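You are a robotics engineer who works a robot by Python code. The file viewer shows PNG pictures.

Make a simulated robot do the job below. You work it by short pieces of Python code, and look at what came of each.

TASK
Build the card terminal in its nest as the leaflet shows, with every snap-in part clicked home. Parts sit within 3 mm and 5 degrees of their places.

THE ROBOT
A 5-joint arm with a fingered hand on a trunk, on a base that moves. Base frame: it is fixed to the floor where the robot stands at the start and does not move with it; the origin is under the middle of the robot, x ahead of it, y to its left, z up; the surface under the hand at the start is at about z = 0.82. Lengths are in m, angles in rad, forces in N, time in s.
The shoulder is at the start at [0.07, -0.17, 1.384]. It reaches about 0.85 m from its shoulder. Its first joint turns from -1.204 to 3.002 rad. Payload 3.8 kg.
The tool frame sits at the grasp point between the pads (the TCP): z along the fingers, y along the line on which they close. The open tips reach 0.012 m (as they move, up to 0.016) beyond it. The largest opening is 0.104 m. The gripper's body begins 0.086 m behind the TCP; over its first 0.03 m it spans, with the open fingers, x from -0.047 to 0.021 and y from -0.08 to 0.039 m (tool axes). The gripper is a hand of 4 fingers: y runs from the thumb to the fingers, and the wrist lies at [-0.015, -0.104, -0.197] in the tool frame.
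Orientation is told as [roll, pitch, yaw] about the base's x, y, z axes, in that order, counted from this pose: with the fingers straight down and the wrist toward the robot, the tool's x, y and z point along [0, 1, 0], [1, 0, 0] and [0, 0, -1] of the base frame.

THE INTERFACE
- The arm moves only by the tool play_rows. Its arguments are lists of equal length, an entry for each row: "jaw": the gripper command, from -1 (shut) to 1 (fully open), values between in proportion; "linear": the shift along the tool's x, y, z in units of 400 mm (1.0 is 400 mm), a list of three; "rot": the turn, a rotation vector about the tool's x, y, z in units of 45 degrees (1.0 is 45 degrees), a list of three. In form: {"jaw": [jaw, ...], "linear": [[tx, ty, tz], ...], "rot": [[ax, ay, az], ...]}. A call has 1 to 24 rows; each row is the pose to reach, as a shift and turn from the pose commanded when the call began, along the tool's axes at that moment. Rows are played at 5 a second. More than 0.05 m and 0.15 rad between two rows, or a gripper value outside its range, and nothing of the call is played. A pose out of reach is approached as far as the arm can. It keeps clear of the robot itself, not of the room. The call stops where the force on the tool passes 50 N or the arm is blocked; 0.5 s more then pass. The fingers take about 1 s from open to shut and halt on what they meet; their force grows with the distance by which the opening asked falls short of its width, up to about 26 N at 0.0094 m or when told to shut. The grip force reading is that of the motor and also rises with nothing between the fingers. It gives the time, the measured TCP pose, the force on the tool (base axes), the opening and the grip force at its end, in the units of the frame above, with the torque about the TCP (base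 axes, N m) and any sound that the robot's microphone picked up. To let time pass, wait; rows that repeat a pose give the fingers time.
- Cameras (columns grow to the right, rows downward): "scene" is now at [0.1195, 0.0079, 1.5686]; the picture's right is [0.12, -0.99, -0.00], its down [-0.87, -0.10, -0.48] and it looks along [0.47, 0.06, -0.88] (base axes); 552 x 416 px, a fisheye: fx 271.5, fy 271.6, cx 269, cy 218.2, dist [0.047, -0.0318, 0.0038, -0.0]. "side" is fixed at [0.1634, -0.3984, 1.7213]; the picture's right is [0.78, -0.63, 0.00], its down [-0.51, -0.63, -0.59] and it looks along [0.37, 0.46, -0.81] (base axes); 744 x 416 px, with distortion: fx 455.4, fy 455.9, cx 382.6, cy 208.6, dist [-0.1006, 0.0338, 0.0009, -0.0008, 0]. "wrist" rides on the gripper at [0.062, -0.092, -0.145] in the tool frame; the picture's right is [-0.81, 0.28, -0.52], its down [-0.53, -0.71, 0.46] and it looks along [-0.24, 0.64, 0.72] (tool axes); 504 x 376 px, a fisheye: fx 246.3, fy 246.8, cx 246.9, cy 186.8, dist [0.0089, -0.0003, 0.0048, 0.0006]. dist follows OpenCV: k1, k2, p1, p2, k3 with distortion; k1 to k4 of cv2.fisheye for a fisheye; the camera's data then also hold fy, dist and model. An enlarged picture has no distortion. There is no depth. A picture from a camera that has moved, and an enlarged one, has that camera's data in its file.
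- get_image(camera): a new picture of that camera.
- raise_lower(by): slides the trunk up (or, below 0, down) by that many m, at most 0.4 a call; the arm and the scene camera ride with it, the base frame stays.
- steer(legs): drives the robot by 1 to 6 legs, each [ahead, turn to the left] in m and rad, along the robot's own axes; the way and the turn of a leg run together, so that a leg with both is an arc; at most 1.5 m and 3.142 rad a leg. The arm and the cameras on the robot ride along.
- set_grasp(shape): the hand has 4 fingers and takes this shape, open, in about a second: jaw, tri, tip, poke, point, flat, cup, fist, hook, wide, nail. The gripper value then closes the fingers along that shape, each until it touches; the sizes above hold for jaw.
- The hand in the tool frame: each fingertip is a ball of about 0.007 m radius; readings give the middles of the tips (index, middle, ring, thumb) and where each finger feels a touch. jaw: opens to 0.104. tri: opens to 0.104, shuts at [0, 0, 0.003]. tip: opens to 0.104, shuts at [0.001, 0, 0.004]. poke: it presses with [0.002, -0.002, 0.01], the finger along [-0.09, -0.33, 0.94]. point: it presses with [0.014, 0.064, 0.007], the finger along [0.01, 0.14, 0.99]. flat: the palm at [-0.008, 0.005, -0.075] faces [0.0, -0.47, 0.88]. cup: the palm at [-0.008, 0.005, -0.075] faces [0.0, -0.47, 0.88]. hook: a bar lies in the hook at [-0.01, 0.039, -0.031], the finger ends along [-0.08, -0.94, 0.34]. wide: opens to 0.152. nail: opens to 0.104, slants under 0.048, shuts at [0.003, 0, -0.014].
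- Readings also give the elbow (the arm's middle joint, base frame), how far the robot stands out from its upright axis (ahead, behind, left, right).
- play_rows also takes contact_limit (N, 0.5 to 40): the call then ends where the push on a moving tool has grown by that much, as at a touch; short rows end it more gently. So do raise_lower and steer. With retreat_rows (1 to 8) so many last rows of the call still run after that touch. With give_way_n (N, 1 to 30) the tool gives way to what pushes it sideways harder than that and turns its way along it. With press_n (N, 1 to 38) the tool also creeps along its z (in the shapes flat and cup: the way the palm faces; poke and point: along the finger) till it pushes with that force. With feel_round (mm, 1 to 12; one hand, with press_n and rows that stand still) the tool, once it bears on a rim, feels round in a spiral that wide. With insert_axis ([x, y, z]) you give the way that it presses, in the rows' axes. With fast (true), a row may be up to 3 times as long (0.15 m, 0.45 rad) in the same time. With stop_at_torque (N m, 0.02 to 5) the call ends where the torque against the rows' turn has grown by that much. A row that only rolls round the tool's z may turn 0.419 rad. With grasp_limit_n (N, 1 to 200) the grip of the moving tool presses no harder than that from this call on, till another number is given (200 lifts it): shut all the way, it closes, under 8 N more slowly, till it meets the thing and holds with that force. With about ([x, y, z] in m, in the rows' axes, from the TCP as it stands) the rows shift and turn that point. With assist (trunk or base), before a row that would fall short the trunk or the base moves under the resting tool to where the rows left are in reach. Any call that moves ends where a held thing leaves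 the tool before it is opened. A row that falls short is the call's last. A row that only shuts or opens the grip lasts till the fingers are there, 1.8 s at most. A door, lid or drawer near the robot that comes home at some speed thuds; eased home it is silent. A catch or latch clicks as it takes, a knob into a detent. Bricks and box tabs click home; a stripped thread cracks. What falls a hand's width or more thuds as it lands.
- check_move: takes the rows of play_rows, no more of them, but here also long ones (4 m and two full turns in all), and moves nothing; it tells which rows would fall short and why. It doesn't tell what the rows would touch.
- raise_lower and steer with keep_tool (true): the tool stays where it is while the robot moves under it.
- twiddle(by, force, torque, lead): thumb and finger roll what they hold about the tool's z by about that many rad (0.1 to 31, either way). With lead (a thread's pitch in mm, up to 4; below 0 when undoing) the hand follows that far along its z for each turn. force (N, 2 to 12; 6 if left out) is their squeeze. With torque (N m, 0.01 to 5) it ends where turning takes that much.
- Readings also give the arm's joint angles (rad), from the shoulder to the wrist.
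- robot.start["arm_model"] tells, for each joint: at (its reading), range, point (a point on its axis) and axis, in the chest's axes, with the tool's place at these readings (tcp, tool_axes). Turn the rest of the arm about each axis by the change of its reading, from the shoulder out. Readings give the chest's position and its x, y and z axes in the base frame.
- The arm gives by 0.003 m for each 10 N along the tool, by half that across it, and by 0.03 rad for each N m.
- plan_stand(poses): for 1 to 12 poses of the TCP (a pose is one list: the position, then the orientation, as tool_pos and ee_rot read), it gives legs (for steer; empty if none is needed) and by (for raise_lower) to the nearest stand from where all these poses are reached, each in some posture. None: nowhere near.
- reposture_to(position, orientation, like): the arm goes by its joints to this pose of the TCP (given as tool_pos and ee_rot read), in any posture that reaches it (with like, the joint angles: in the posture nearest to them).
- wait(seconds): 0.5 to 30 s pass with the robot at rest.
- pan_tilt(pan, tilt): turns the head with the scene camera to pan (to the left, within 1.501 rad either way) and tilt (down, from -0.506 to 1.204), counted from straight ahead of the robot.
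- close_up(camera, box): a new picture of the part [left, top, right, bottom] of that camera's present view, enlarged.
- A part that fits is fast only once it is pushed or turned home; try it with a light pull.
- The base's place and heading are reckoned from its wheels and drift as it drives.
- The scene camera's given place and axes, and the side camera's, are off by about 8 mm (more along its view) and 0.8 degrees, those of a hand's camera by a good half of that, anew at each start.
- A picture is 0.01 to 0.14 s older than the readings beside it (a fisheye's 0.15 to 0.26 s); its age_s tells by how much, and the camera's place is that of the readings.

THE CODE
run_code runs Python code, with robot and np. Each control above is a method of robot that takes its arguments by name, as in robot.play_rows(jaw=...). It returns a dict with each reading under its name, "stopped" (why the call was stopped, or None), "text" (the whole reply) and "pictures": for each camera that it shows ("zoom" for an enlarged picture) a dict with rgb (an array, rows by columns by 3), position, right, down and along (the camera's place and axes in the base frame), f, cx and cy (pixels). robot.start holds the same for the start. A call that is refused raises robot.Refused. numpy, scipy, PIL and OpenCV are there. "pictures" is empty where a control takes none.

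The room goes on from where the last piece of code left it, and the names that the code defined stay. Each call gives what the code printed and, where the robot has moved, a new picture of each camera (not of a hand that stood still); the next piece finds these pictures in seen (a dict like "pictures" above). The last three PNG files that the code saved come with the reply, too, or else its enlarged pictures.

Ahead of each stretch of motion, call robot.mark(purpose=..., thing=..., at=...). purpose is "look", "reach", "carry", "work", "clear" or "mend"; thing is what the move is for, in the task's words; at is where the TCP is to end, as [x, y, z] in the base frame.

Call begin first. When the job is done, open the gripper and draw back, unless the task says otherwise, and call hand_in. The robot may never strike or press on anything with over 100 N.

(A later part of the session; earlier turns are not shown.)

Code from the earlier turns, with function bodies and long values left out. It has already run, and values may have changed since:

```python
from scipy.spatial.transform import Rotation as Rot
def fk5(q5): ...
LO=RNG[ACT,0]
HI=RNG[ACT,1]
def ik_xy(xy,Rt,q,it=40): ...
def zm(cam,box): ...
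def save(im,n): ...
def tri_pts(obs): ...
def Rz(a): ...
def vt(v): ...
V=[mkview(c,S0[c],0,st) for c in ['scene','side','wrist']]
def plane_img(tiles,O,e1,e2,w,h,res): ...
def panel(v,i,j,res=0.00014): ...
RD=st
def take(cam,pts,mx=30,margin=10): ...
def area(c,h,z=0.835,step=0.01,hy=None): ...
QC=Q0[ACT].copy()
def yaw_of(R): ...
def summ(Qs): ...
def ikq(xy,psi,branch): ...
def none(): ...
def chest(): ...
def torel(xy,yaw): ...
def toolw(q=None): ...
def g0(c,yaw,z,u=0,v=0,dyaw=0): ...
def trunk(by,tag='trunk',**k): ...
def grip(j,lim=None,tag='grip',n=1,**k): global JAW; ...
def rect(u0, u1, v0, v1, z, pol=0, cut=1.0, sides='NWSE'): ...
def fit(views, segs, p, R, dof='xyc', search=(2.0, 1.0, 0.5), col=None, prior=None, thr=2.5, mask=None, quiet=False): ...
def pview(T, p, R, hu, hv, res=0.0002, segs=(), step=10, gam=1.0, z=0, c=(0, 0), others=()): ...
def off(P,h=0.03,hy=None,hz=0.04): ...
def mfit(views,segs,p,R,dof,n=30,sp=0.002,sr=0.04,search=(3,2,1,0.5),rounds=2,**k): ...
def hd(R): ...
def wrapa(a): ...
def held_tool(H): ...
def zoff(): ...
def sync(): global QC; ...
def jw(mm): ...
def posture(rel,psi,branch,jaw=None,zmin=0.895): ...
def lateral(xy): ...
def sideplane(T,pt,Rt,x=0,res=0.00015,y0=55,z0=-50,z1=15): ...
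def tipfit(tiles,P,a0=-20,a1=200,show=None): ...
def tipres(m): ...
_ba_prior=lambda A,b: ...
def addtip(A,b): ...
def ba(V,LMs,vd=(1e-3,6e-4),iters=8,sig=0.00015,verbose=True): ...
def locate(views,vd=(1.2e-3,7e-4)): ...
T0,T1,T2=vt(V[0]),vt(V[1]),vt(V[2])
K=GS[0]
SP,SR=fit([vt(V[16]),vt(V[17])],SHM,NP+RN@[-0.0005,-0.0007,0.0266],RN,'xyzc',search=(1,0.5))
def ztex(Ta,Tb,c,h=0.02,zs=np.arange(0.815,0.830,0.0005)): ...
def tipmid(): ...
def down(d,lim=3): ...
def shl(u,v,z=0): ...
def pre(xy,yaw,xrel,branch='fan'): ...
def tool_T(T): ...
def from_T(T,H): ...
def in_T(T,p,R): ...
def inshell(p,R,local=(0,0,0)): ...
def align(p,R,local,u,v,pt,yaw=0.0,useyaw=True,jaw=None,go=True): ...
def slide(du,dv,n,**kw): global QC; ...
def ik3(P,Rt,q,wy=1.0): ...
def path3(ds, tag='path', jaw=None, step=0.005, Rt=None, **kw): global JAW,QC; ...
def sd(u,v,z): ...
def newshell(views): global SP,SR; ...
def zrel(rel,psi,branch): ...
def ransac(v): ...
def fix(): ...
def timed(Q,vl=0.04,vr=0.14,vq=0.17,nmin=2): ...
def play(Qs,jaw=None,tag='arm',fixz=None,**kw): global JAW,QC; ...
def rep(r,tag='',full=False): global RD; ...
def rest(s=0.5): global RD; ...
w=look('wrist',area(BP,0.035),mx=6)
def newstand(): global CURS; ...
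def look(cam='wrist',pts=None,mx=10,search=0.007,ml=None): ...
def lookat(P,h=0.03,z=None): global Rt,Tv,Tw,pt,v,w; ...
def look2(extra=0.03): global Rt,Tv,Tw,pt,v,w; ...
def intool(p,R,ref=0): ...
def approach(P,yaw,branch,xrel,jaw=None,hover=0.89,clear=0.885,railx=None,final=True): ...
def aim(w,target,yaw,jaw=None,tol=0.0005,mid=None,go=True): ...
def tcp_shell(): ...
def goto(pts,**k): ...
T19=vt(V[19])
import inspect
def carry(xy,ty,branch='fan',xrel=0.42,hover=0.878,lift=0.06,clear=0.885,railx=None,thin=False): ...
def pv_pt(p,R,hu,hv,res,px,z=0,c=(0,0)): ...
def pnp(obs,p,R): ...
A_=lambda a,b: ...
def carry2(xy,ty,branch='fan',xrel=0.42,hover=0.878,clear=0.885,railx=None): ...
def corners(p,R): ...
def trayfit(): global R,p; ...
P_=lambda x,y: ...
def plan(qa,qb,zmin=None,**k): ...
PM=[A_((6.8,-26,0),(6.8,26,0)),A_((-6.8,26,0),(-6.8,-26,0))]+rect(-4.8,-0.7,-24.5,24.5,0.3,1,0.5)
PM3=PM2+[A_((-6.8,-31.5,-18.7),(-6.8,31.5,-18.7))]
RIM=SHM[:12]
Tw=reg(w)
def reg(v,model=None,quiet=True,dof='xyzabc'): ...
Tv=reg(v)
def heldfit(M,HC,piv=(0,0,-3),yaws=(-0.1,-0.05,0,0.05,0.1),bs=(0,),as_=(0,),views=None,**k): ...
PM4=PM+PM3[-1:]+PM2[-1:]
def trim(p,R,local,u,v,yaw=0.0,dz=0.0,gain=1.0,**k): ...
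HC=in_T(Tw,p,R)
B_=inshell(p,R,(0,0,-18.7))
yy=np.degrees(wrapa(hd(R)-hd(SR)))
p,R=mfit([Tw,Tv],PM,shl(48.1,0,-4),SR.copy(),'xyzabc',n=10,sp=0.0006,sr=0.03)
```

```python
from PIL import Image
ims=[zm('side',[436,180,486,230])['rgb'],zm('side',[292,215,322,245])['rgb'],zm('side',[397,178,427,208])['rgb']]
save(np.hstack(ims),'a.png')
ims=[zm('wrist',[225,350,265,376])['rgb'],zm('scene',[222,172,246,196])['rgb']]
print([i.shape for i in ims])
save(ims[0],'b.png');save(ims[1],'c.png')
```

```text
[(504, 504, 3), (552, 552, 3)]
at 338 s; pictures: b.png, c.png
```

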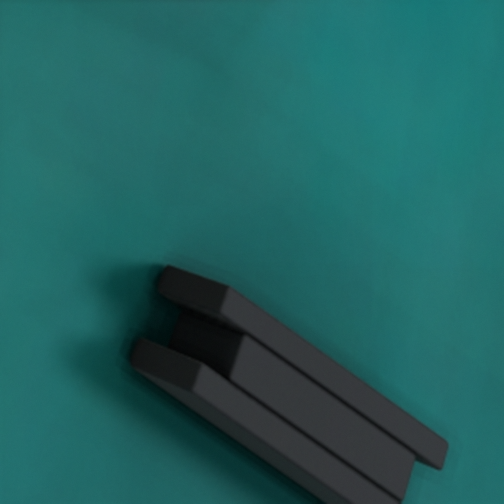

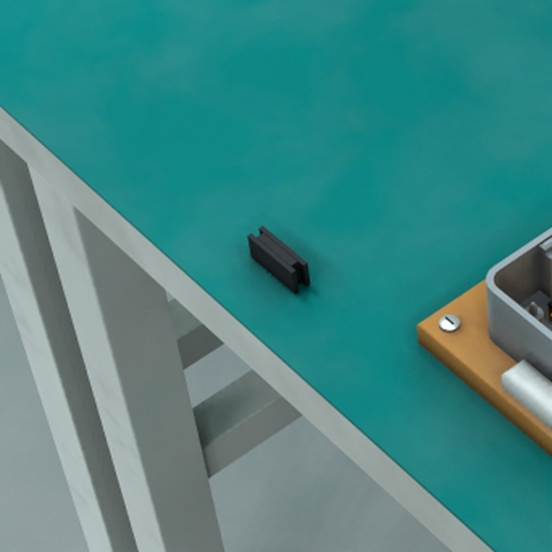

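```python
save(zm('side',[430,130,550,250])['rgb'],'a.png')
save(zm('scene',[330,130,400,200])['rgb'],'b.png')
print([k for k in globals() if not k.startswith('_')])
```

```text
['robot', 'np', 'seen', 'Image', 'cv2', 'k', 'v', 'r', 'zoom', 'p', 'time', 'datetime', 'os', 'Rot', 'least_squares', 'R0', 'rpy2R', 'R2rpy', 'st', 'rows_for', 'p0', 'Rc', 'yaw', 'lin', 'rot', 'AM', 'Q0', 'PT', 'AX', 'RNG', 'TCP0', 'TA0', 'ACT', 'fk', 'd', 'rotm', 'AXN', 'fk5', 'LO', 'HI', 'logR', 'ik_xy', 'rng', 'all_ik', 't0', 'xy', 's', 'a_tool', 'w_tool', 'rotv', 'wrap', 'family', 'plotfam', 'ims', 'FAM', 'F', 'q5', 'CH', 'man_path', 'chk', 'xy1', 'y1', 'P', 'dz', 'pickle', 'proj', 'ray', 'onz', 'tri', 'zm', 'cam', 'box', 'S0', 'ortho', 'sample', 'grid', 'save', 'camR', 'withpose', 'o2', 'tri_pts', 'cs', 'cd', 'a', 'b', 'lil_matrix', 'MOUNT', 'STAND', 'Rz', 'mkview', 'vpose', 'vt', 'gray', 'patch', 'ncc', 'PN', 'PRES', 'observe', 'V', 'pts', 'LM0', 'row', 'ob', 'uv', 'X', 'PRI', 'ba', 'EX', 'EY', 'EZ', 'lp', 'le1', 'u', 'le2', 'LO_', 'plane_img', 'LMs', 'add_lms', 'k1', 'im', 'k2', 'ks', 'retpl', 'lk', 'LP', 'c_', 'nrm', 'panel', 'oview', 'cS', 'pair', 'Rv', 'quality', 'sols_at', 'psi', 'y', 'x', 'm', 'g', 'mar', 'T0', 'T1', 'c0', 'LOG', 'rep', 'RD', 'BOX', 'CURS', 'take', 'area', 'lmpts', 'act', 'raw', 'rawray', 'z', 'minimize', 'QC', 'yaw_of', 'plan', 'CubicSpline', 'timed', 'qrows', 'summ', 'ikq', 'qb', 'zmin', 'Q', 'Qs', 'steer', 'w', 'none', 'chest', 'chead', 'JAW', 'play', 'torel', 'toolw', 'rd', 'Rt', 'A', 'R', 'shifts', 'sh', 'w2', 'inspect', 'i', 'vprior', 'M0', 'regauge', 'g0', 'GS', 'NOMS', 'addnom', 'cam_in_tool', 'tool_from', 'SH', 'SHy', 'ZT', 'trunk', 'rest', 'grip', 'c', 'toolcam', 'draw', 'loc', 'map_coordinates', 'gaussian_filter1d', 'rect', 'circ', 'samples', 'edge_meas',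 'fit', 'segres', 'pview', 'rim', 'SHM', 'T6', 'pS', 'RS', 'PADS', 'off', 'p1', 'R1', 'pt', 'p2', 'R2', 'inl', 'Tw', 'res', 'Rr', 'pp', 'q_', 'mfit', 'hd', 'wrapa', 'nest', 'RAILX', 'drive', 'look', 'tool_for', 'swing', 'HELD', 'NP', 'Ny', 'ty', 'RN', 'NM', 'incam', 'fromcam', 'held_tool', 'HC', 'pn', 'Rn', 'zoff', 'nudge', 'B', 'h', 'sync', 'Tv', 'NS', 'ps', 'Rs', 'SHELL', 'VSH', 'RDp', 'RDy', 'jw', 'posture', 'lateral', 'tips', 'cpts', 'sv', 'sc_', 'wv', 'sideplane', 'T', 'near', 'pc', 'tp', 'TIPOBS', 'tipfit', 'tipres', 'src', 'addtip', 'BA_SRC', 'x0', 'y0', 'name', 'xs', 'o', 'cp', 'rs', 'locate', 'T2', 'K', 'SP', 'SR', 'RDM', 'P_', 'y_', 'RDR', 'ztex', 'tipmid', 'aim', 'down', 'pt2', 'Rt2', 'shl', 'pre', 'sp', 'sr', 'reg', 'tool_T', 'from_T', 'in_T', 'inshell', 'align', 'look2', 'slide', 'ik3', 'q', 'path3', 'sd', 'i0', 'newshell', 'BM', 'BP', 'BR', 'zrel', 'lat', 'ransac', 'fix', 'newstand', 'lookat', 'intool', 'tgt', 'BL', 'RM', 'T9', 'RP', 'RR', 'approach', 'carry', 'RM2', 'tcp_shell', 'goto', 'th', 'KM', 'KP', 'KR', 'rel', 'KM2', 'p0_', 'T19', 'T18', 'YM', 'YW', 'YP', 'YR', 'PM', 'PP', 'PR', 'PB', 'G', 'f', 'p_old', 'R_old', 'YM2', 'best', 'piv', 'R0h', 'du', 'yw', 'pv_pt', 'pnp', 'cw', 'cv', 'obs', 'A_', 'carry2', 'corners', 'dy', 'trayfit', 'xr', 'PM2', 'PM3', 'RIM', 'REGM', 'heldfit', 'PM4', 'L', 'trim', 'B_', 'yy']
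at 338 s; pictures: a.png, b.png
```

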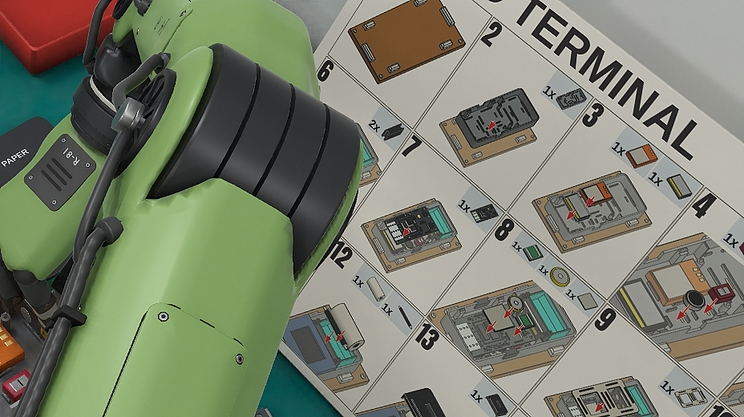

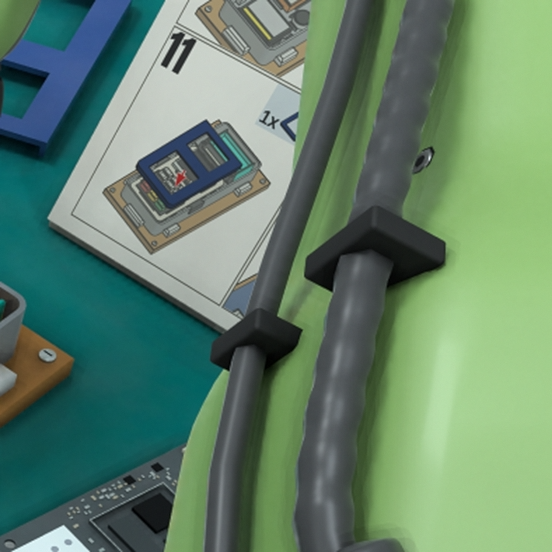

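```python
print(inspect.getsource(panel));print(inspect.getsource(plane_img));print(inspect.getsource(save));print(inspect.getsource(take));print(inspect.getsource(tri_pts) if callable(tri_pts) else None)
none()
```

```text
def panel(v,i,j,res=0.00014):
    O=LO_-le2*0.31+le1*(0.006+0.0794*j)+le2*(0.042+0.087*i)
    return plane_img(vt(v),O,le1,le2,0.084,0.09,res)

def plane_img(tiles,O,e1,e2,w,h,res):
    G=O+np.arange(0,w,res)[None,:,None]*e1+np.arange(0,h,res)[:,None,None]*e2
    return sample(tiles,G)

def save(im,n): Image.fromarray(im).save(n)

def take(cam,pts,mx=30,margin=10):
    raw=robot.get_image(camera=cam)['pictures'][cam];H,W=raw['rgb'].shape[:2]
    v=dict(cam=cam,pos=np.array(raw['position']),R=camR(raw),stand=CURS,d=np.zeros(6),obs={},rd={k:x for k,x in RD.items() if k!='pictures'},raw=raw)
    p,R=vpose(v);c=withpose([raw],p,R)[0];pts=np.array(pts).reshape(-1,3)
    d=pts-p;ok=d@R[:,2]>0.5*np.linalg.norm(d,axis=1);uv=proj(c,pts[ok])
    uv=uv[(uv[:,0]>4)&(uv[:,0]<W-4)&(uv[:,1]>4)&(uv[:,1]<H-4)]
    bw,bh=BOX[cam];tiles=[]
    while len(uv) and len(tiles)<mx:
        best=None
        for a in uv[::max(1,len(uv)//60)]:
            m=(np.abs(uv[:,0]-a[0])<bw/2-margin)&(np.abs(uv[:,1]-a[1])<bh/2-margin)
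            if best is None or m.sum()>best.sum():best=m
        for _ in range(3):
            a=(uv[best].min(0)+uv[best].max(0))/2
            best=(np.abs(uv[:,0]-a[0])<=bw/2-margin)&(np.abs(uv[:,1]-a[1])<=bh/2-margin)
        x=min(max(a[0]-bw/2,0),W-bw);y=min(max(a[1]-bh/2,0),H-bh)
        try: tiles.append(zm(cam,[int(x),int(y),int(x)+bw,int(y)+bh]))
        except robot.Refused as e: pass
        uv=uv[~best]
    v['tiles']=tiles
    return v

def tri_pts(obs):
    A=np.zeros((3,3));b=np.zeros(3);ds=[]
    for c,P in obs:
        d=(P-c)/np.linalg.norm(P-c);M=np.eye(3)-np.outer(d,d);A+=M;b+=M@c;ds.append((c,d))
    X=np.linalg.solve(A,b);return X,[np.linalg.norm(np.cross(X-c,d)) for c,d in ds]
at 338 s; pictures: none, as the robot has not moved
```

```python
save(np.hstack([panel(V[0],1,0),panel(V[0],1,1),panel(V[0],1,2)]),'a.png')
KA,ya=g0((0.39,0.166),0,0.835,3.5,-1);KB,yb=g0((0.642,0.066),0,0.835,10,29)
RA=Rz(np.radians(-2));RB=Rz(np.radians(-12))
vv=look('scene',np.vstack([area(KA,0.02,z=0.83),area(KB,0.02,z=0.83)]),mx=3,ml=5);Tn=vt(vv)
ww=look('wrist',area(KB,0.02,z=0.83),mx=3,ml=5);Tnw=vt(ww)
print(KA,KB)
save(np.vstack([np.hstack([pview(T,P_,R_,20,22,0.0001,step=5,gam=0.6) for T in (T0,T1,Tn,Tnw)]) for P_,R_ in ((KA,RA),(KB,RB))]),'b.png')
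```

```text
scene 78 115 good 112 d [ 0.7  0.5 -0.3 -0.1 -0.7 -1. ] stand [ -1.2   8.2 -37.3]
wrist 27 30 good 19 d [ 0.6 -0.9  0.5 -0.3  0.2  0.1] stand [ -1.1   8.2 -37.2]
[0.3961 0.1652 0.8324] [0.6568 0.0952 0.8327]
at 338 s; pictures: a.png, b.png
```

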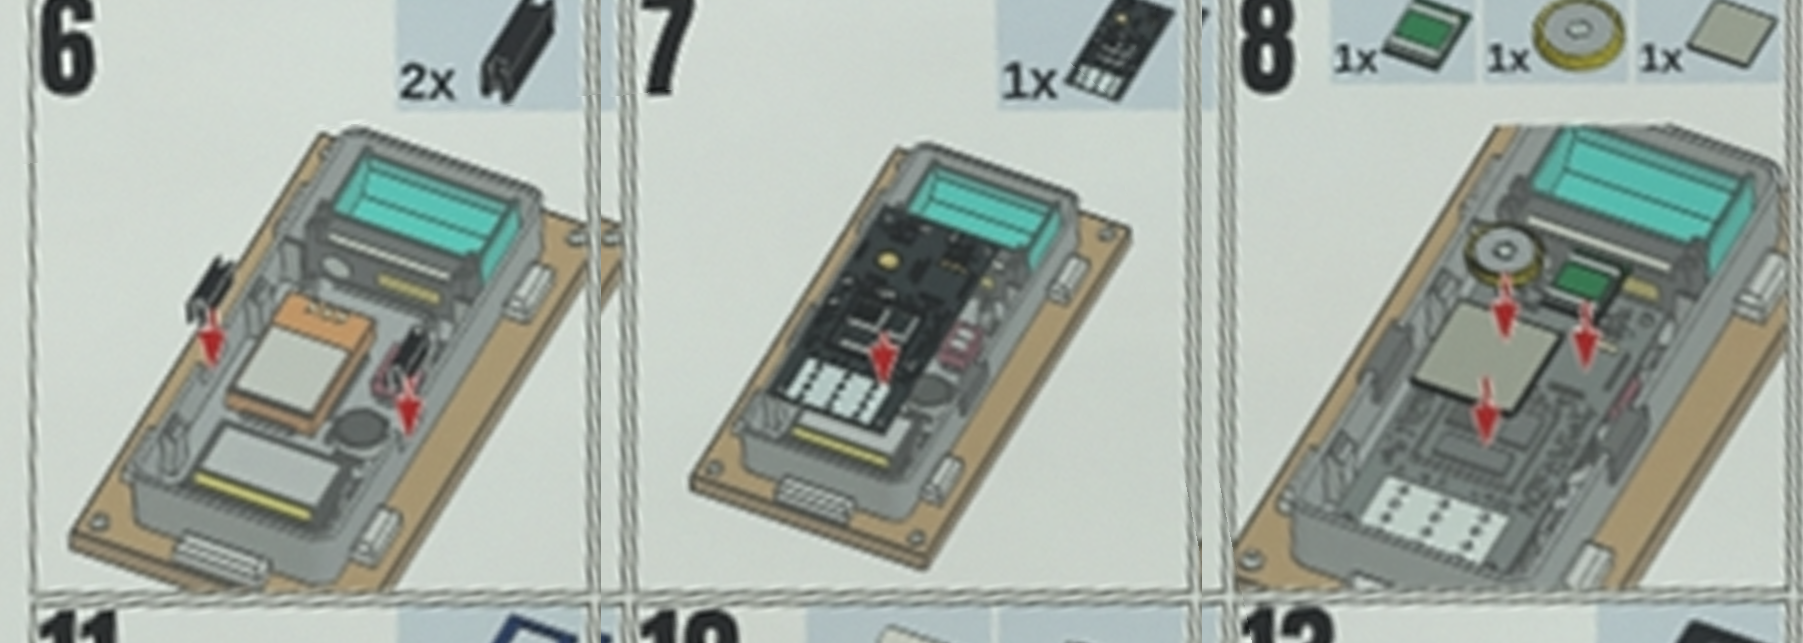

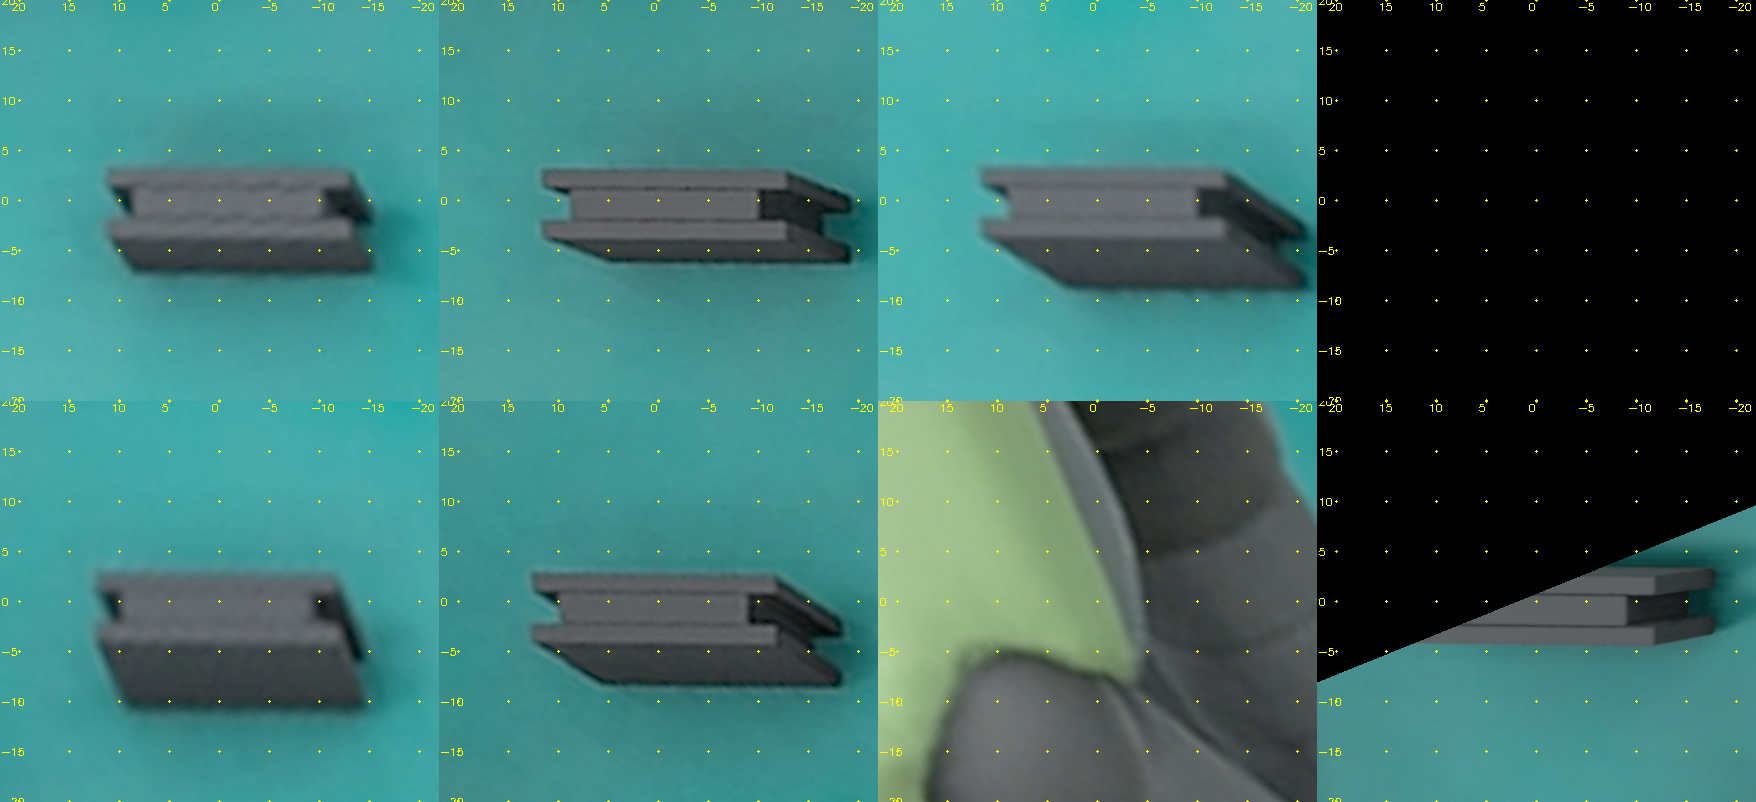

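```python
def keymodel(H=10.3):
    m=[A_((3.5,-11.8,0),(3.5,11.8,0)),A_((-3.5,11.8,0),(-3.5,-11.8,0))]
    for s in (1,-1):
        m+=[A_((1.8,12.25*s,0),(3.3,12.25*s,0)),A_((-1.8,12.25*s,0),(-3.3,12.25*s,0)),A_((-1.4,9.5*s,0),(1.4,9.5*s,0))]
        m+=[A_((1.6*s,-11.8,0),(1.6*s,11.8,0))]
    return m
KYM=keymodel();KYB=[A_((-3.5,11.8,-10.3),(-3.5,-11.8,-10.3))]
KA,RA=mfit([T0,T1,Tn],KYM+KYB,KA+RA@[-0.0003,-0.0005,0],RA,'xyzc',n=10,sp=0.0005,sr=0.03,search=(1,0.5))
KB,RB=mfit([T0,T1,Tnw],KYM+KYB,KB+RB@[-0.0007,0.0003,0],RB,'xyzc',n=10,sp=0.0005,sr=0.03,search=(1,0.5))
print(KA,np.degrees(hd(RA)),KB,np.degrees(hd(RB)))
save(np.vstack([np.hstack([pview(T,P_,R_,12,22,0.00008,KYM+KYB,step=5,gam=0.6) for T in TT]) for P_,R_,TT in ((KA,RA,(T0,T1,Tn)),(KB,RB,(T0,T1,Tnw)))]),'a.png')
c_=chest()[0];yV=hd(SR)+np.pi/2
for s in [0.42,0.44,0.46,0.48]:
    print('s',s);dx=torel(KA,0)[0][0]-s
    for P_,y_,br in [(KA,hd(RA)+np.pi,'fan'),(shl(-24.3,39.8),yV,'fan'),(shl(-24.3,-39.8),yV,'fan'),(KB,hd(RB),'down')]:
        try: print(' xrel %.3f'%(torel(P_,0)[0][0]-dx),end=' ');pre(P_[:2],y_,torel(P_,0)[0][0]-dx,br)
        except Exception as e: print('fail',e)
print(LO,HI)
```

```text
fit inl 257/369 moved mm/mrad [-0.   -0.    0.01  0.    0.   -0.09] sd [0.08 0.15 0.2  3.85]
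fit inl 218/369 moved mm/mrad [ 0.11  0.14 -0.22  0.    0.   -0.58] sd [0.05 0.14 0.11 4.5 ]
[0.3955 0.1643 0.833 ] -2.269701542001832 [0.6561 0.0957 0.8331] -12.615070977754078
s 0.42
 xrel 0.420 lat -0.332 [-0.9109  2.2584  1.6533  0.8104  0.906 ] tcp z 0.8374710362076789 (np.float64(0.10777698686495421), array([1.6281, 0.5022]), np.float64(0.24101788692939063))
 xrel 0.342 lat -0.430 [-0.9249  1.489   1.8982 -0.3307  1.4937] tcp z 0.6922449784159176 (np.float64(0.08059276986272129), array([0.784 , 0.2869]), np.float64(0.22705873442406643))
 xrel 0.261 lat -0.430 [-0.9236  1.1378  1.8034 -0.2362  1.1425] tcp z 0.6256347840377179 (np.float64(0.07594277889912845), array([0.8475, 0.152 ]), np.float64(0.2282969190613502))
 xrel 0.364 lat -0.596 [ 0.1366  0.6515  0.9462 -1.1578  1.6243] tcp z 0.5674810410181574 (np.float64(0.04969369217686631), array([0.9385, 0.298 ]), np.float64(0.8492999610267147))
s 0.44
 xrel 0.440 lat -0.332 [-0.8441  2.2976  1.612   0.8952  0.9701] tcp z 0.8745942348018083 (np.float64(0.09277631139982945), array([2.1385, 0.6464]), np.float64(0.2680710279105831))
 xrel 0.362 lat -0.430 [-0.9252  1.5806  1.9015 -0.3339  1.5853] tcp z 0.7075835425408354 (np.float64(0.08318294521510623), array([0.7499, 0.2876]), np.float64(0.22675984312543473))
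 xrel 0.281 lat -0.430 [-0.9239  1.2194  1.8391 -0.2718  1.2241] tcp z 0.6426492039715197 (np.float64(0.07626383948453663), array([0.8513, 0.2028]), np.float64(0.22798546367044148))
 xrel 0.384 lat -0.596 [ 0.1822  0.658   0.9669 -1.2147  1.5958] tcp z 0.5876541865810639 (np.float64(0.05148278030194415), array([1.0839, 0.2875]), np.float64(0.7924052577839529))
s 0.46
 xrel 0.460 lat -0.332 [-0.7533  2.3434  1.557   1.0121  1.0508] tcp z 0.9275867818451029 (np.float64(0.06525329855147105), array([3.4229, 1.0434]), np.float64(0.2222398325492092))
 xrel 0.382 lat -0.430 [-0.9255  1.6706  1.8966 -0.329   1.6753] tcp z 0.7222535922187137 (np.float64(0.08631638877331771), array([0.7178, 0.2754]), np.float64(0.22646572968070688))
 xrel 0.301 lat -0.430 [-0.9242  1.3061  1.8676 -0.3001  1.3107] tcp z 0.6595859014632284 (np.float64(0.07707074405062464), array([0.84  , 0.2446]), np.float64(0.22767470196064132))
 xrel 0.404 lat -0.596 [ 0.2304  0.6661  0.9917 -1.2775  1.5651] tcp z 0.611094273610763 (np.float64(0.053044531959359646), array([1.2684, 0.2809]), np.float64(0.7296142617737786))
s 0.48
 xrel 0.480 fail 'NoneType' object is not subscriptable
 xrel 0.402 lat -0.430 [-0.9257  1.7578  1.8839 -0.3165  1.7624] tcp z 0.7363348562938691 (np.float64(0.08991639192692895), array([0.6915, 0.2525]), np.float64(0.2261758100531317))
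 xrel 0.321 lat -0.430 [-0.9246  1.3962  1.8879 -0.3204  1.4008] tcp z 0.6761649813872819 (np.float64(0.07845227288604571), array([0.8162, 0.274 ]), np.float64(0.22736631364910687))
 xrel 0.424 lat -0.596 [ 0.2827  0.6764  1.0215 -1.3483  1.531 ] tcp z 0.6388300635949093 (np.float64(0.05402275598490349), array([1.5201, 0.2797]), np.float64(0.6588786594551372))
[-1.1519 -0.4014  0.0349 -2.0071 -3.002 ] [2.9671 2.5656 2.5133 2.0071 3.002 ]
at 338 s; pictures: a.png
```

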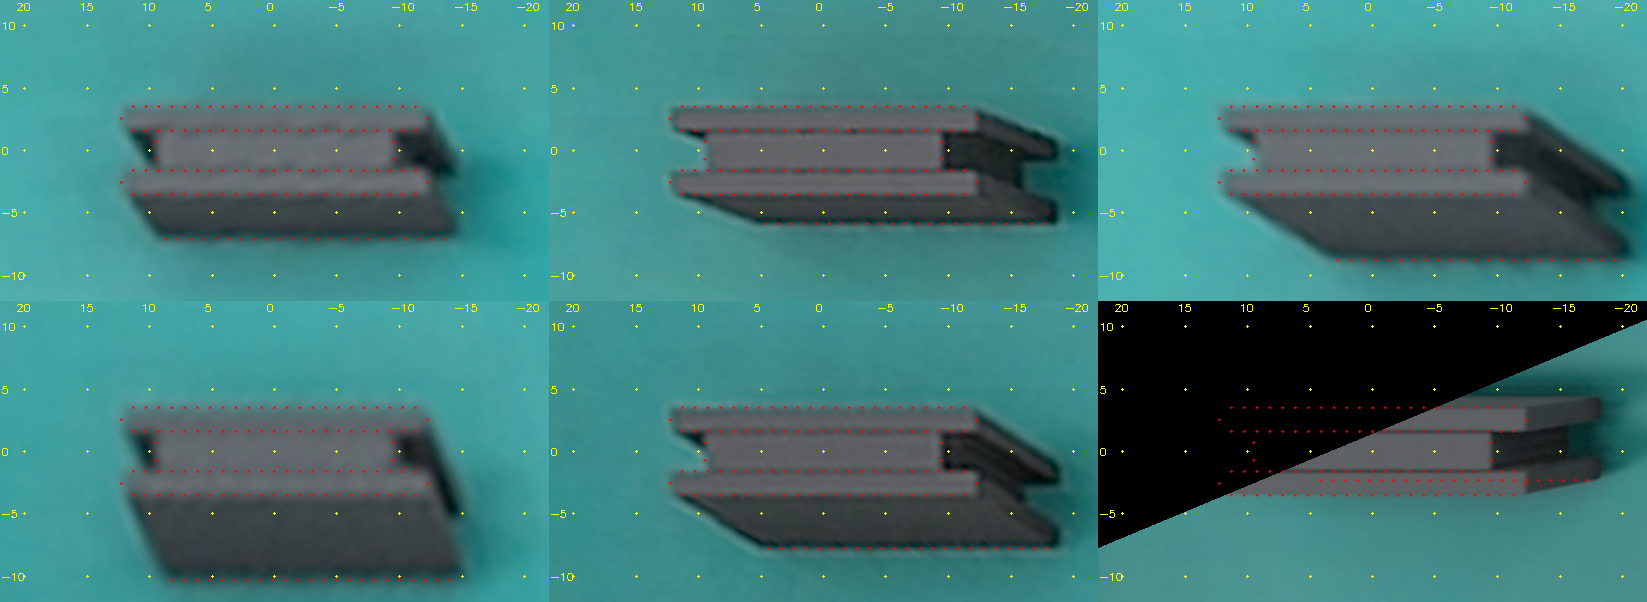

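```python
NTM=[]
for s in (1,-1):
    NTM+=rect(-60,-34.6,39.85*s-1.2,39.85*s+1.2,0,1,0.3,'N')+rect(-14,10,39.85*s-1.2,39.85*s+1.2,0,1,0.3,'S')
save(np.vstack([np.hstack([pview(T,SP,SR,22,12,0.00006,RIM+NTM,c=(-24.3,39.85*s),step=5) for T in (Tw,Tv,T19 if 0 else Tv)][:2]) for s in (1,-1)]).transpose(0,1,2),'a.png')
```

```text
at 338 s; pictures: a.png
```

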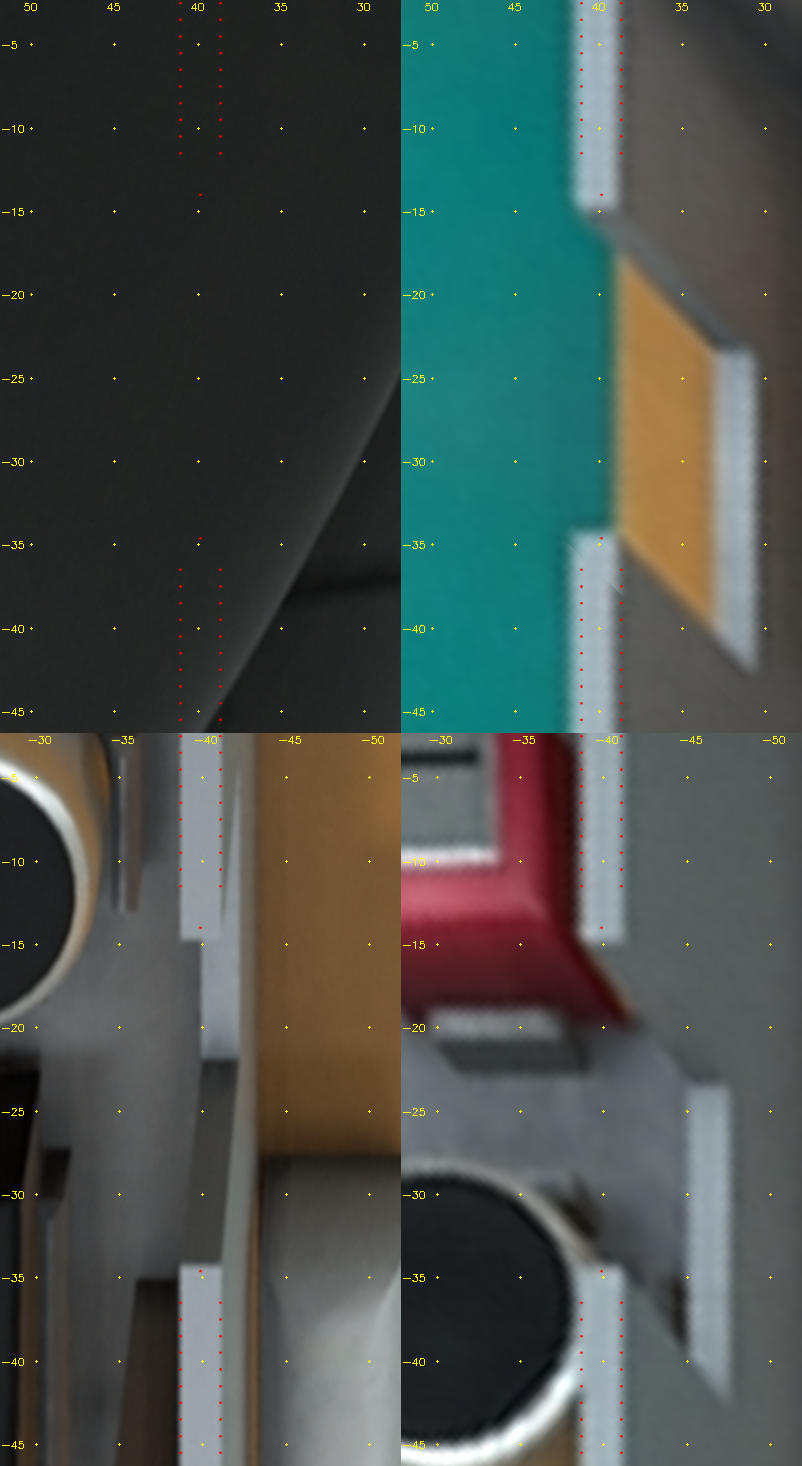

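```python
KYM=keymodel();KYB=[A_((-3.5,11.8,-10.7),(-3.5,-11.8,-10.7))];KYB2=[A_((3.5,11.8,-10.7),(3.5,-11.8,-10.7))]
robot.mark(purpose='reach',thing='side key',at=[KA[0],KA[1],0.833])
approach(KA[:2],hd(RA)+np.pi,'fan',0.435,jaw=jw(13),hover=0.868,clear=0.882)
lookat(KA,0.02)
p,R=fit([Tw,Tv],KYM,KA,RA,'xyc',search=(1.5,1,0.5));intool(p,R,np.pi)
save(np.hstack([pview(T,p,R,22,25,0.0001,KYM+KYB,step=5,gam=0.6) for T in (Tw,Tv)]),'a.png')
```

```text
trunk [0.5619, 0.0529, 0.8959] F [0.1, 0.5, 0.6] w 0.0003 g 9.2 
  chest z 1.1862 moved 0.0377 dq [ -5.  -2.   7. -13.  -6.]
drive 0.096 turn 0.000 lat 0.001
steer [0.5611, 0.1518, 0.8964] F [0.3, 0.2, 0.0] w 0.0003 g 9.2 
  odo [0.0528, -0.2542, 1.559] chest [0.0528, -0.2571, 1.187] q [-1.08, 2.129, 0.0, 1.0, 0.0, 1.361, 0.724]
rest z 0.8963 w 0.0003 g 8.8 ['mean force: [-0.02, -0.11, -0.07]']
fix 142 131 137 good 125 stand [ -1.1   5.1 -38.2] chest [ 0.0405 -0.2552  1.1861] heading 87.2
7 rows; min [ 0.4209 -0.4946 -0.2913] max [ 0.4417 -0.3339 -0.2822] tilt 0.1
goal rel [ 0.4366 -0.3339] psi 90.6 [-0.8605  2.2883  1.6139  0.8823  0.9548] z 0.904 zmin 0.895 slope [2.0085 0.5914]
arm [0.3908, 0.1749, 0.9034] F [-0.1, 0.1, -0.8] w 0.011 g 0.1 
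  dq [ 1.  2.  4. -9. -4.] chest z 1.1861
trunk [0.3906, 0.1736, 0.8676] F [-0.6, 0.0, -0.6] w 0.011 g 0.1 
  chest z 1.1502 moved -0.0359 dq [ -3.   2.   6. -15.  -4.]
rest z 0.8674 w 0.011 g 0.0 ['mean force: [0.06, 0.31, -0.3]']
scene 123 124 good 120 d [ 0.9  0.  -0.  -0.  -0.6 -0.9] stand [ -0.7   5.2 -38.1]
wrist 4 4 good 3 d [-0.2 -0.5  0.9 -0.   0.1 -0.9] stand [  0.1   5.1 -39.4]
fit inl 84/200 moved mm/mrad [ -0.19   0.08   0.     0.     0.   -38.44] sd [0.06 0.21 8.93]
 in tool [-2.05  2.21 34.24] yaw -2.19 slope u,v 0.0 0.0 tips [[0.7, 14.3, 3.6], [0.2, -14.1, 2.9]]
at 345 s; pictures: scene, wrist, side, a.png
```

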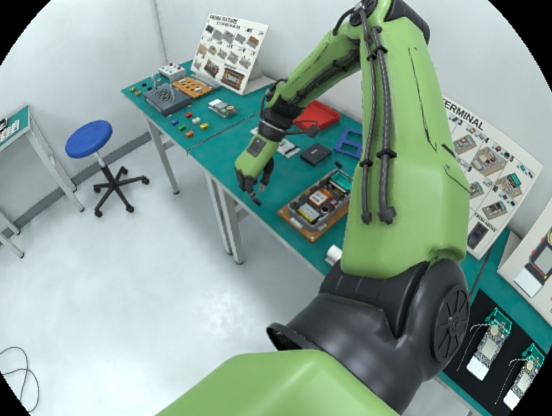

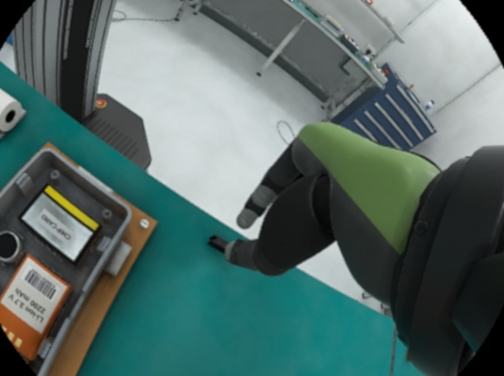

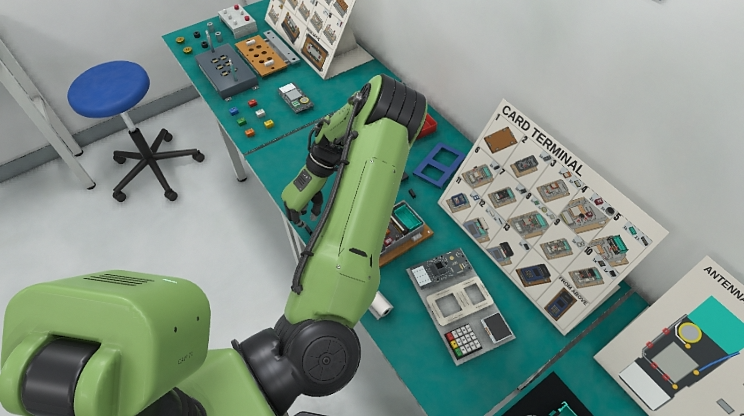

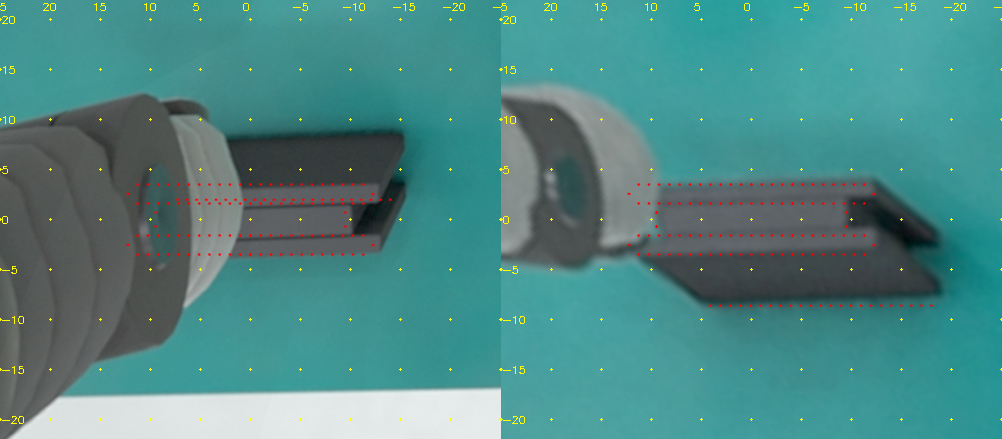

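```python
p,R=mfit([Tw],KYM+KYB2,KA,RA,'xy',n=8,sp=0.0008,search=(1,0.5));intool(p,R,np.pi)
G=p.copy();G[2]=0.8298
z=aim(w,G,hd(R)+np.pi,mid=[0.0008,-0.0005,0.0035]);print(z,G)
down(z-G[2],2);rest()
lookat(KA,0.02)
p,R=mfit([Tw],KYM+KYB2,KA,RA,'xy',n=8,sp=0.0008,search=(1,0.5));intool(p,R,np.pi)
save(np.hstack([pview(T,p,R,22,25,0.0001,KYM+KYB,step=5,gam=0.6) for T in (Tw,Tv)]),'a.png')
```

```text
fit inl 60/123 moved mm/mrad [ 0.02 -0.    0.    0.    0.    0.  ] sd [0.07 0.15]
 in tool [-1.44  2.53 34.24] yaw 0.01 slope u,v 0.0 0.0 tips [[0.7, 14.3, 3.6], [0.2, -14.1, 2.9]]
nudge [-2.79  2.51] yaw 0.01 dz 6.72
nudge [0.3906, 0.1769, 0.8731] F [-0.2, 0.2, -0.1] w 0.011 g 0.1 
  dq [ -3.   2.   3. -12.  -6.]
0.870495451222274 [0.395  0.1638 0.8298]
trunk [0.3887, 0.1782, 0.8324] F [-0.3, 0.7, 0.2] w 0.011 g 0.1 
  chest z 1.1094 moved -0.0409 dq [ 0.  2.  2. -5. -2.]
rest z 0.8323 w 0.011 g 0.1 ['mean force: [0.03, 0.31, 0.01]']
scene 132 134 good 129 d [ 1.2  0.7 -0.5 -0.  -0.7 -1. ] stand [ -1.4   5.7 -38.8]
wrist 5 5 good 5 d [ 0.2 -0.8 -1.5 -0.8  0.6 -0.2] stand [ -0.7   5.3 -38.2]
fit inl 85/123 moved mm/mrad [0.01 0.   0.   0.   0.   0.  ] sd [0.06 0.15]
 in tool [ 1.39 -0.75  0.65] yaw -0.07 slope u,v 0.0 0.0 tips [[0.7, 14.3, 3.6], [0.2, -14.1, 2.9]]
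at 349 s; pictures: scene, wrist, side, a.png
```

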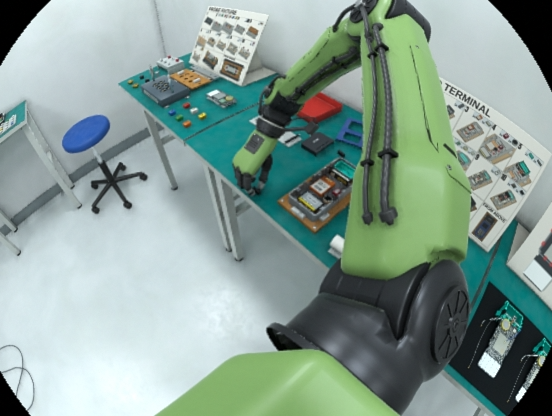

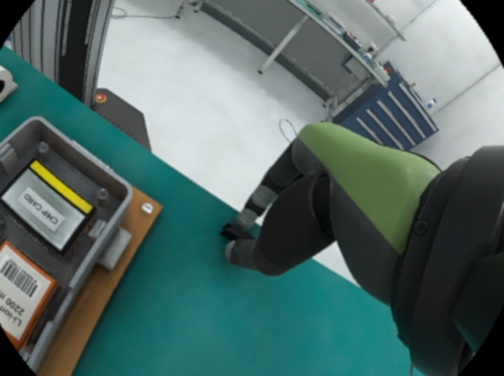

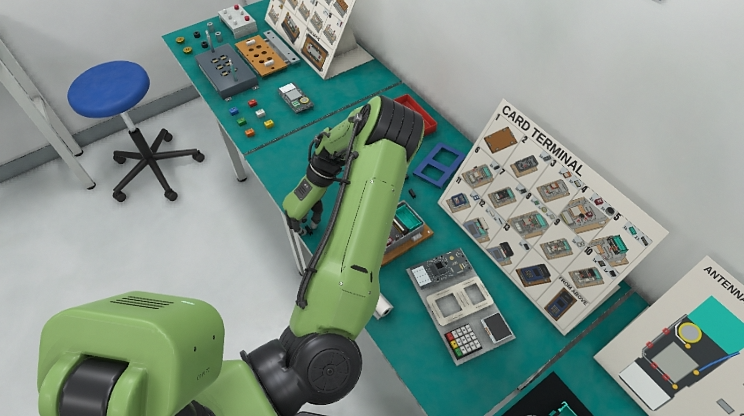

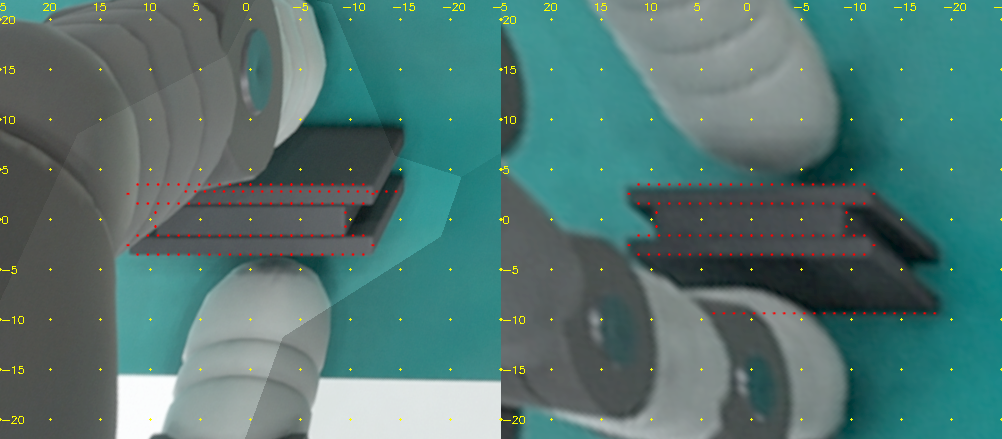

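```python
grip(-1,6);rest()
lookat(KA,0.02);HC=in_T(Tw,p,R)
KY3=KYM+KYB+KYB2
p,R=heldfit(KY3,HC,yaws=(-0.1,-0.05,0,0.05,0.1,0.15),prior=dict(z=0.0005,a=0.02,b=0.05));intool(p,R,np.pi)
save(np.hstack([pview(T,p,R,22,25,0.0001,KY3,step=5,gam=0.6) for T in (Tw,Tv)]),'a.png')
```

```text
grip [0.3882, 0.1777, 0.8323] F [-1.4, 0.1, -0.5] w 0.0009 g 5.7 | mean force: [-0.02, -0.04, 0.38] | touch: [[0.0009, 0.003, 0.0039], -, -, [-0.0006, -0.0043, 0.0032]]
  tips [[0.5, 7.6, 5.1], [-8.9, -3.0, -50.5], [-24.7, -6.8, -59.8], [0.2, -9.3, 2.8]]
rest z 0.832 w 0.0012 g 6.1 ['mean force: [-0.08, -0.16, 0.13]', 'touch: [[0.0007, 0.0032, 0.004], -, -, [-0.0005, -0.0043, 0.0031]]']
scene 132 135 good 131 d [ 1.   0.7 -0.5 -0.  -0.8 -1.1] stand [ -1.3   5.9 -38.7]
wrist 4 5 good 5 d [ 0.3 -0.9 -1.3 -0.9  0.5 -0.1] stand [ -0.7   5.3 -38.2]
[103, 101, 96, 82, 72, 62]
fit inl 118/292 moved mm/mrad [ 0.01  0.    0.01 -0.89 -0.67 -1.85] sd [ 0.07  0.17  0.09 10.2   9.42  8.15]
 in tool [ 2.07 -0.93 -0.07] yaw 4.86 slope u,v 1.2 -1.4 tips [[1.9, 7.5, 3.0], [-0.8, -10.3, 3.1]]
at 351 s; pictures: scene, wrist, side, a.png
```

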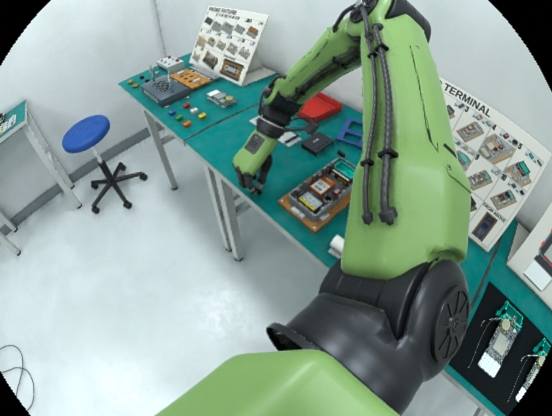

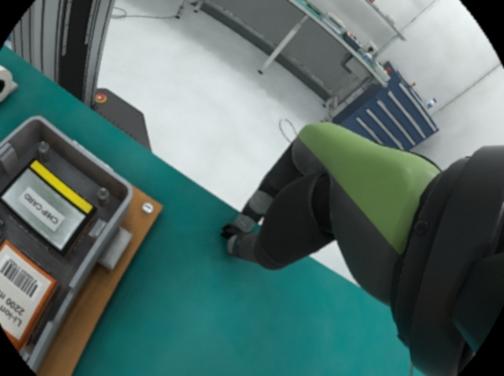

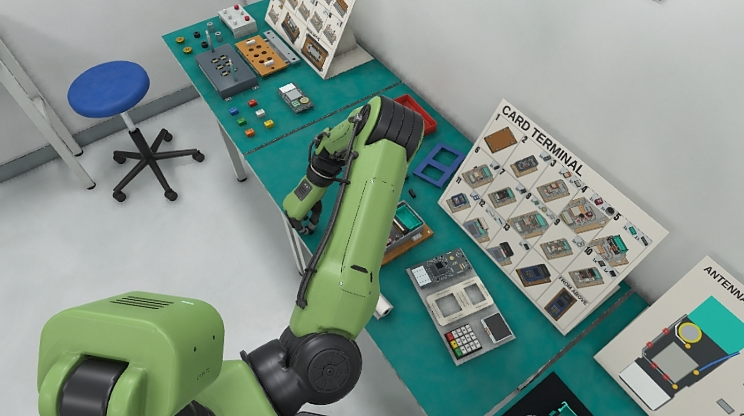

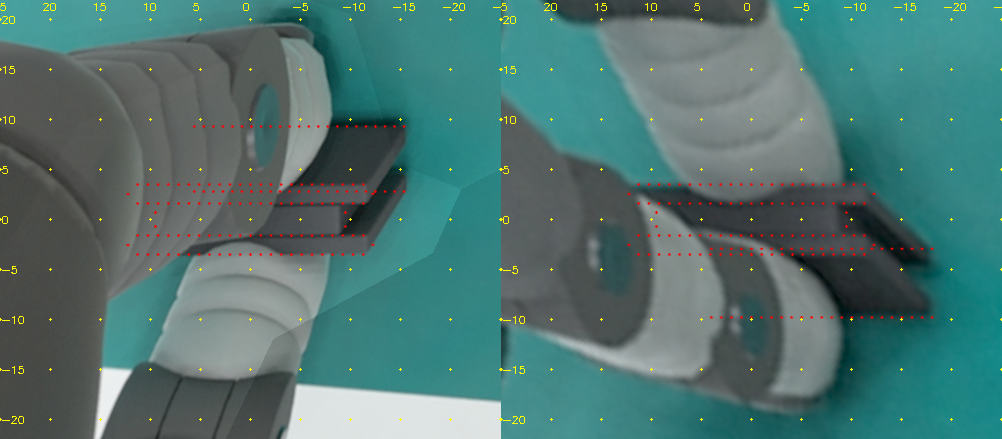

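```python
none()
```

```text
at 351 s; pictures: none, as the robot has not moved
```

```python
def Ry(a): return Rot.from_rotvec([0,a,0]).as_matrix()
def Rx(a): return Rot.from_rotvec([a,0,0]).as_matrix()
def toolfor(held,local,P,Rp):
    po,Ro=held;Rt_=Rp@Ro.T;return P-Rt_@(po+Ro@(np.array(local)*K/1000)),Rt_
def ikR(Pt,Rt_,branch=None):
    c,Rc=chest();rel=(Rc.T@(Pt-c))[:2];Rr=Rc.T@Rt_
    q=ik_xy(rel,Rr,QC if branch is None else ikq(rel,yaw_of(Rr),branch),80)[0];assert np.all(q>LO) and np.all(q<HI),q
    return q
def carryR(Pt,Rt_,branch,clear=0.885,lift=0.05,jaw=None,held=True):
    qb=ikR(Pt,Rt_,branch);Q=plan(QC,qb);zr=np.array([fk5(q)[0][2] for q in Q])
    cz=max(clear-zr.min(),chest()[0][2]+lift);by=cz-chest()[0][2]
    if by>0.002: trunk(by)
    if held: rest();assert RD['grip_force']>2 and sum(t is not None for t in RD['touch'])>=1,RD['touch']
    qb=ikR(Pt,Rt_,branch);Qs=timed(plan(QC,qb));summ(Qs);play(Qs,jaw)
    if toolw()[0][2]>Pt[2]+0.006: trunk(Pt[2]-toolw()[0][2])
    rest()
print(RD['touch'])
HC=in_T(Tw,p,R);off(KA,0.02)
LOWC=(0,-12.25,-10.7)
def keyR(th): return SR@Ry(-np.radians(th))@Rz(-np.pi/2)
Pt,Rt_=toolfor(held_tool(HC),LOWC,shl(-35.8,39.85,10),keyR(10));print(Pt,np.degrees(yaw_of(Rt_)),Rt_[:,2])
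robot.mark(purpose='carry',thing='side key',at=(Pt-[0,0,0.022]).tolist())
carryR(Pt,Rt_,'fan',clear=0.885)
look2()
p,R=heldfit(KY3,HC,yaws=(-0.1,-0.05,0,0.05,0.1),prior=dict(z=0.001,a=0.03,b=0.08));intool(p,R,np.pi)
def keyinfo():
    Q=SR.T@R;L=lambda l:np.round(SR.T@(p+R@(np.array(l)*K/1000)-SP)/K*1000,2)
    print(' key yaw %.1f pitch %.1f roll(+v side up) %.1f'%(np.degrees(np.arctan2(Q[1,1],Q[0,1])),np.degrees(np.arcsin(Q[2,1])),-np.degrees(np.arcsin(Q[2,0]))),'low',L(LOWC),'high',L((0,12.25,-10.7)),'top',L((0,0,0)))
keyinfo()
save(np.hstack([pview(T,p,R,22,25,0.0001,KY3,step=5,gam=0.6) for T in (Tw,Tv)]),'a.png')
```

```text
[[0.0007, 0.0032, 0.004], None, None, [-0.0005, -0.0043, 0.0031]]
[0.4906 0.0819 0.8817] 82.25494485382701 [ 0.2038  0.0044 -0.979 ]
trunk [0.3892, 0.1771, 1.0369] F [0.4, -0.2, -0.1] w 0.0016 g 6.4 | touch: [[0.0016, 0.0027, 0.0037], -, -, [0.0014, -0.0038, 0.0022]]
  chest z 1.3123 moved 0.2027 dq [ 0.  0.  3. -7. -2.]
rest z 1.0373 w 0.0016 g 5.8 ['mean force: [-0.07, 0.19, 0.13]', 'touch: [[0.0013, 0.0029, 0.0037], -, -, [0.0004, -0.0042, 0.0031]]']
15 rows; min [ 0.3564 -0.4309 -0.4277] max [ 0.4374 -0.3319 -0.2819] tilt 11.8
arm [0.4888, 0.0965, 0.8932] F [-0.1, 0.7, -0.7] w 0.0018 g 6.0 | touch: [[0.0003, 0.0027, 0.004], -, -, [0.0016, -0.0036, 0.0028]]
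  dq [ 4. -2. -1.  2. -6.] chest z 1.3128
trunk [0.4872, 0.0974, 0.8835] F [0.4, 0.8, 0.7] w 0.0018 g 6.1 | touch: [[0.0017, 0.0026, 0.0046], -, -, [0.0009, -0.0034, 0.003]]
  chest z 1.3035 moved -0.0093 dq [ 4. -4. -3.  2. -8.]
rest z 0.8835 w 0.0018 g 6.2 ['mean force: [0.09, -0.16, -0.53]', 'touch: [[0.0013, 0.0029, 0.0036], -, -, [0.0005, -0.0042, 0.0033]]']
scene 81 81 good 77 d [ 0.6 -0.2  0.2  0.   0.2  0.2] stand [ -0.2   5.4 -38.1]
wrist 19 15 good 13 d [ 0.9  0.9  1.6  0.5 -0.4 -0.8] stand [ -0.3   5.4 -38.8]
 reg wrist inl 737 shift [ 0.76  0.85 -0.77] [ 0.1  0.1 -1.3]
 reg scene inl 411 shift [0.39 0.46 0.  ] [ 0.   0.  -1.5]
 tips in shell [[-23.6, 47.9, 22.4], [-23.1, 31.5, 22.5]] tool yaw 85.64
[111, 108, 60, 59, 45]
fit inl 107/292 moved mm/mrad [ 0.    0.06  0.02 -0.25 -1.85 -1.37] sd [ 0.27  0.23  0.42 27.1   9.3  18.52]
 in tool [ 2.02 -0.19  0.71] yaw 0.96 slope u,v 0.4 10.2 tips [[1.9, 7.5, 3.0], [0.0, -8.9, 2.7]]
 key yaw -3.3 pitch 10.2 roll(+v side up) -0.4 low [-34.93  40.76  11.67] high [-10.86  39.36  16.01] top [-24.78  40.24  24.37]
at 359 s; pictures: scene, wrist, side, a.png
```

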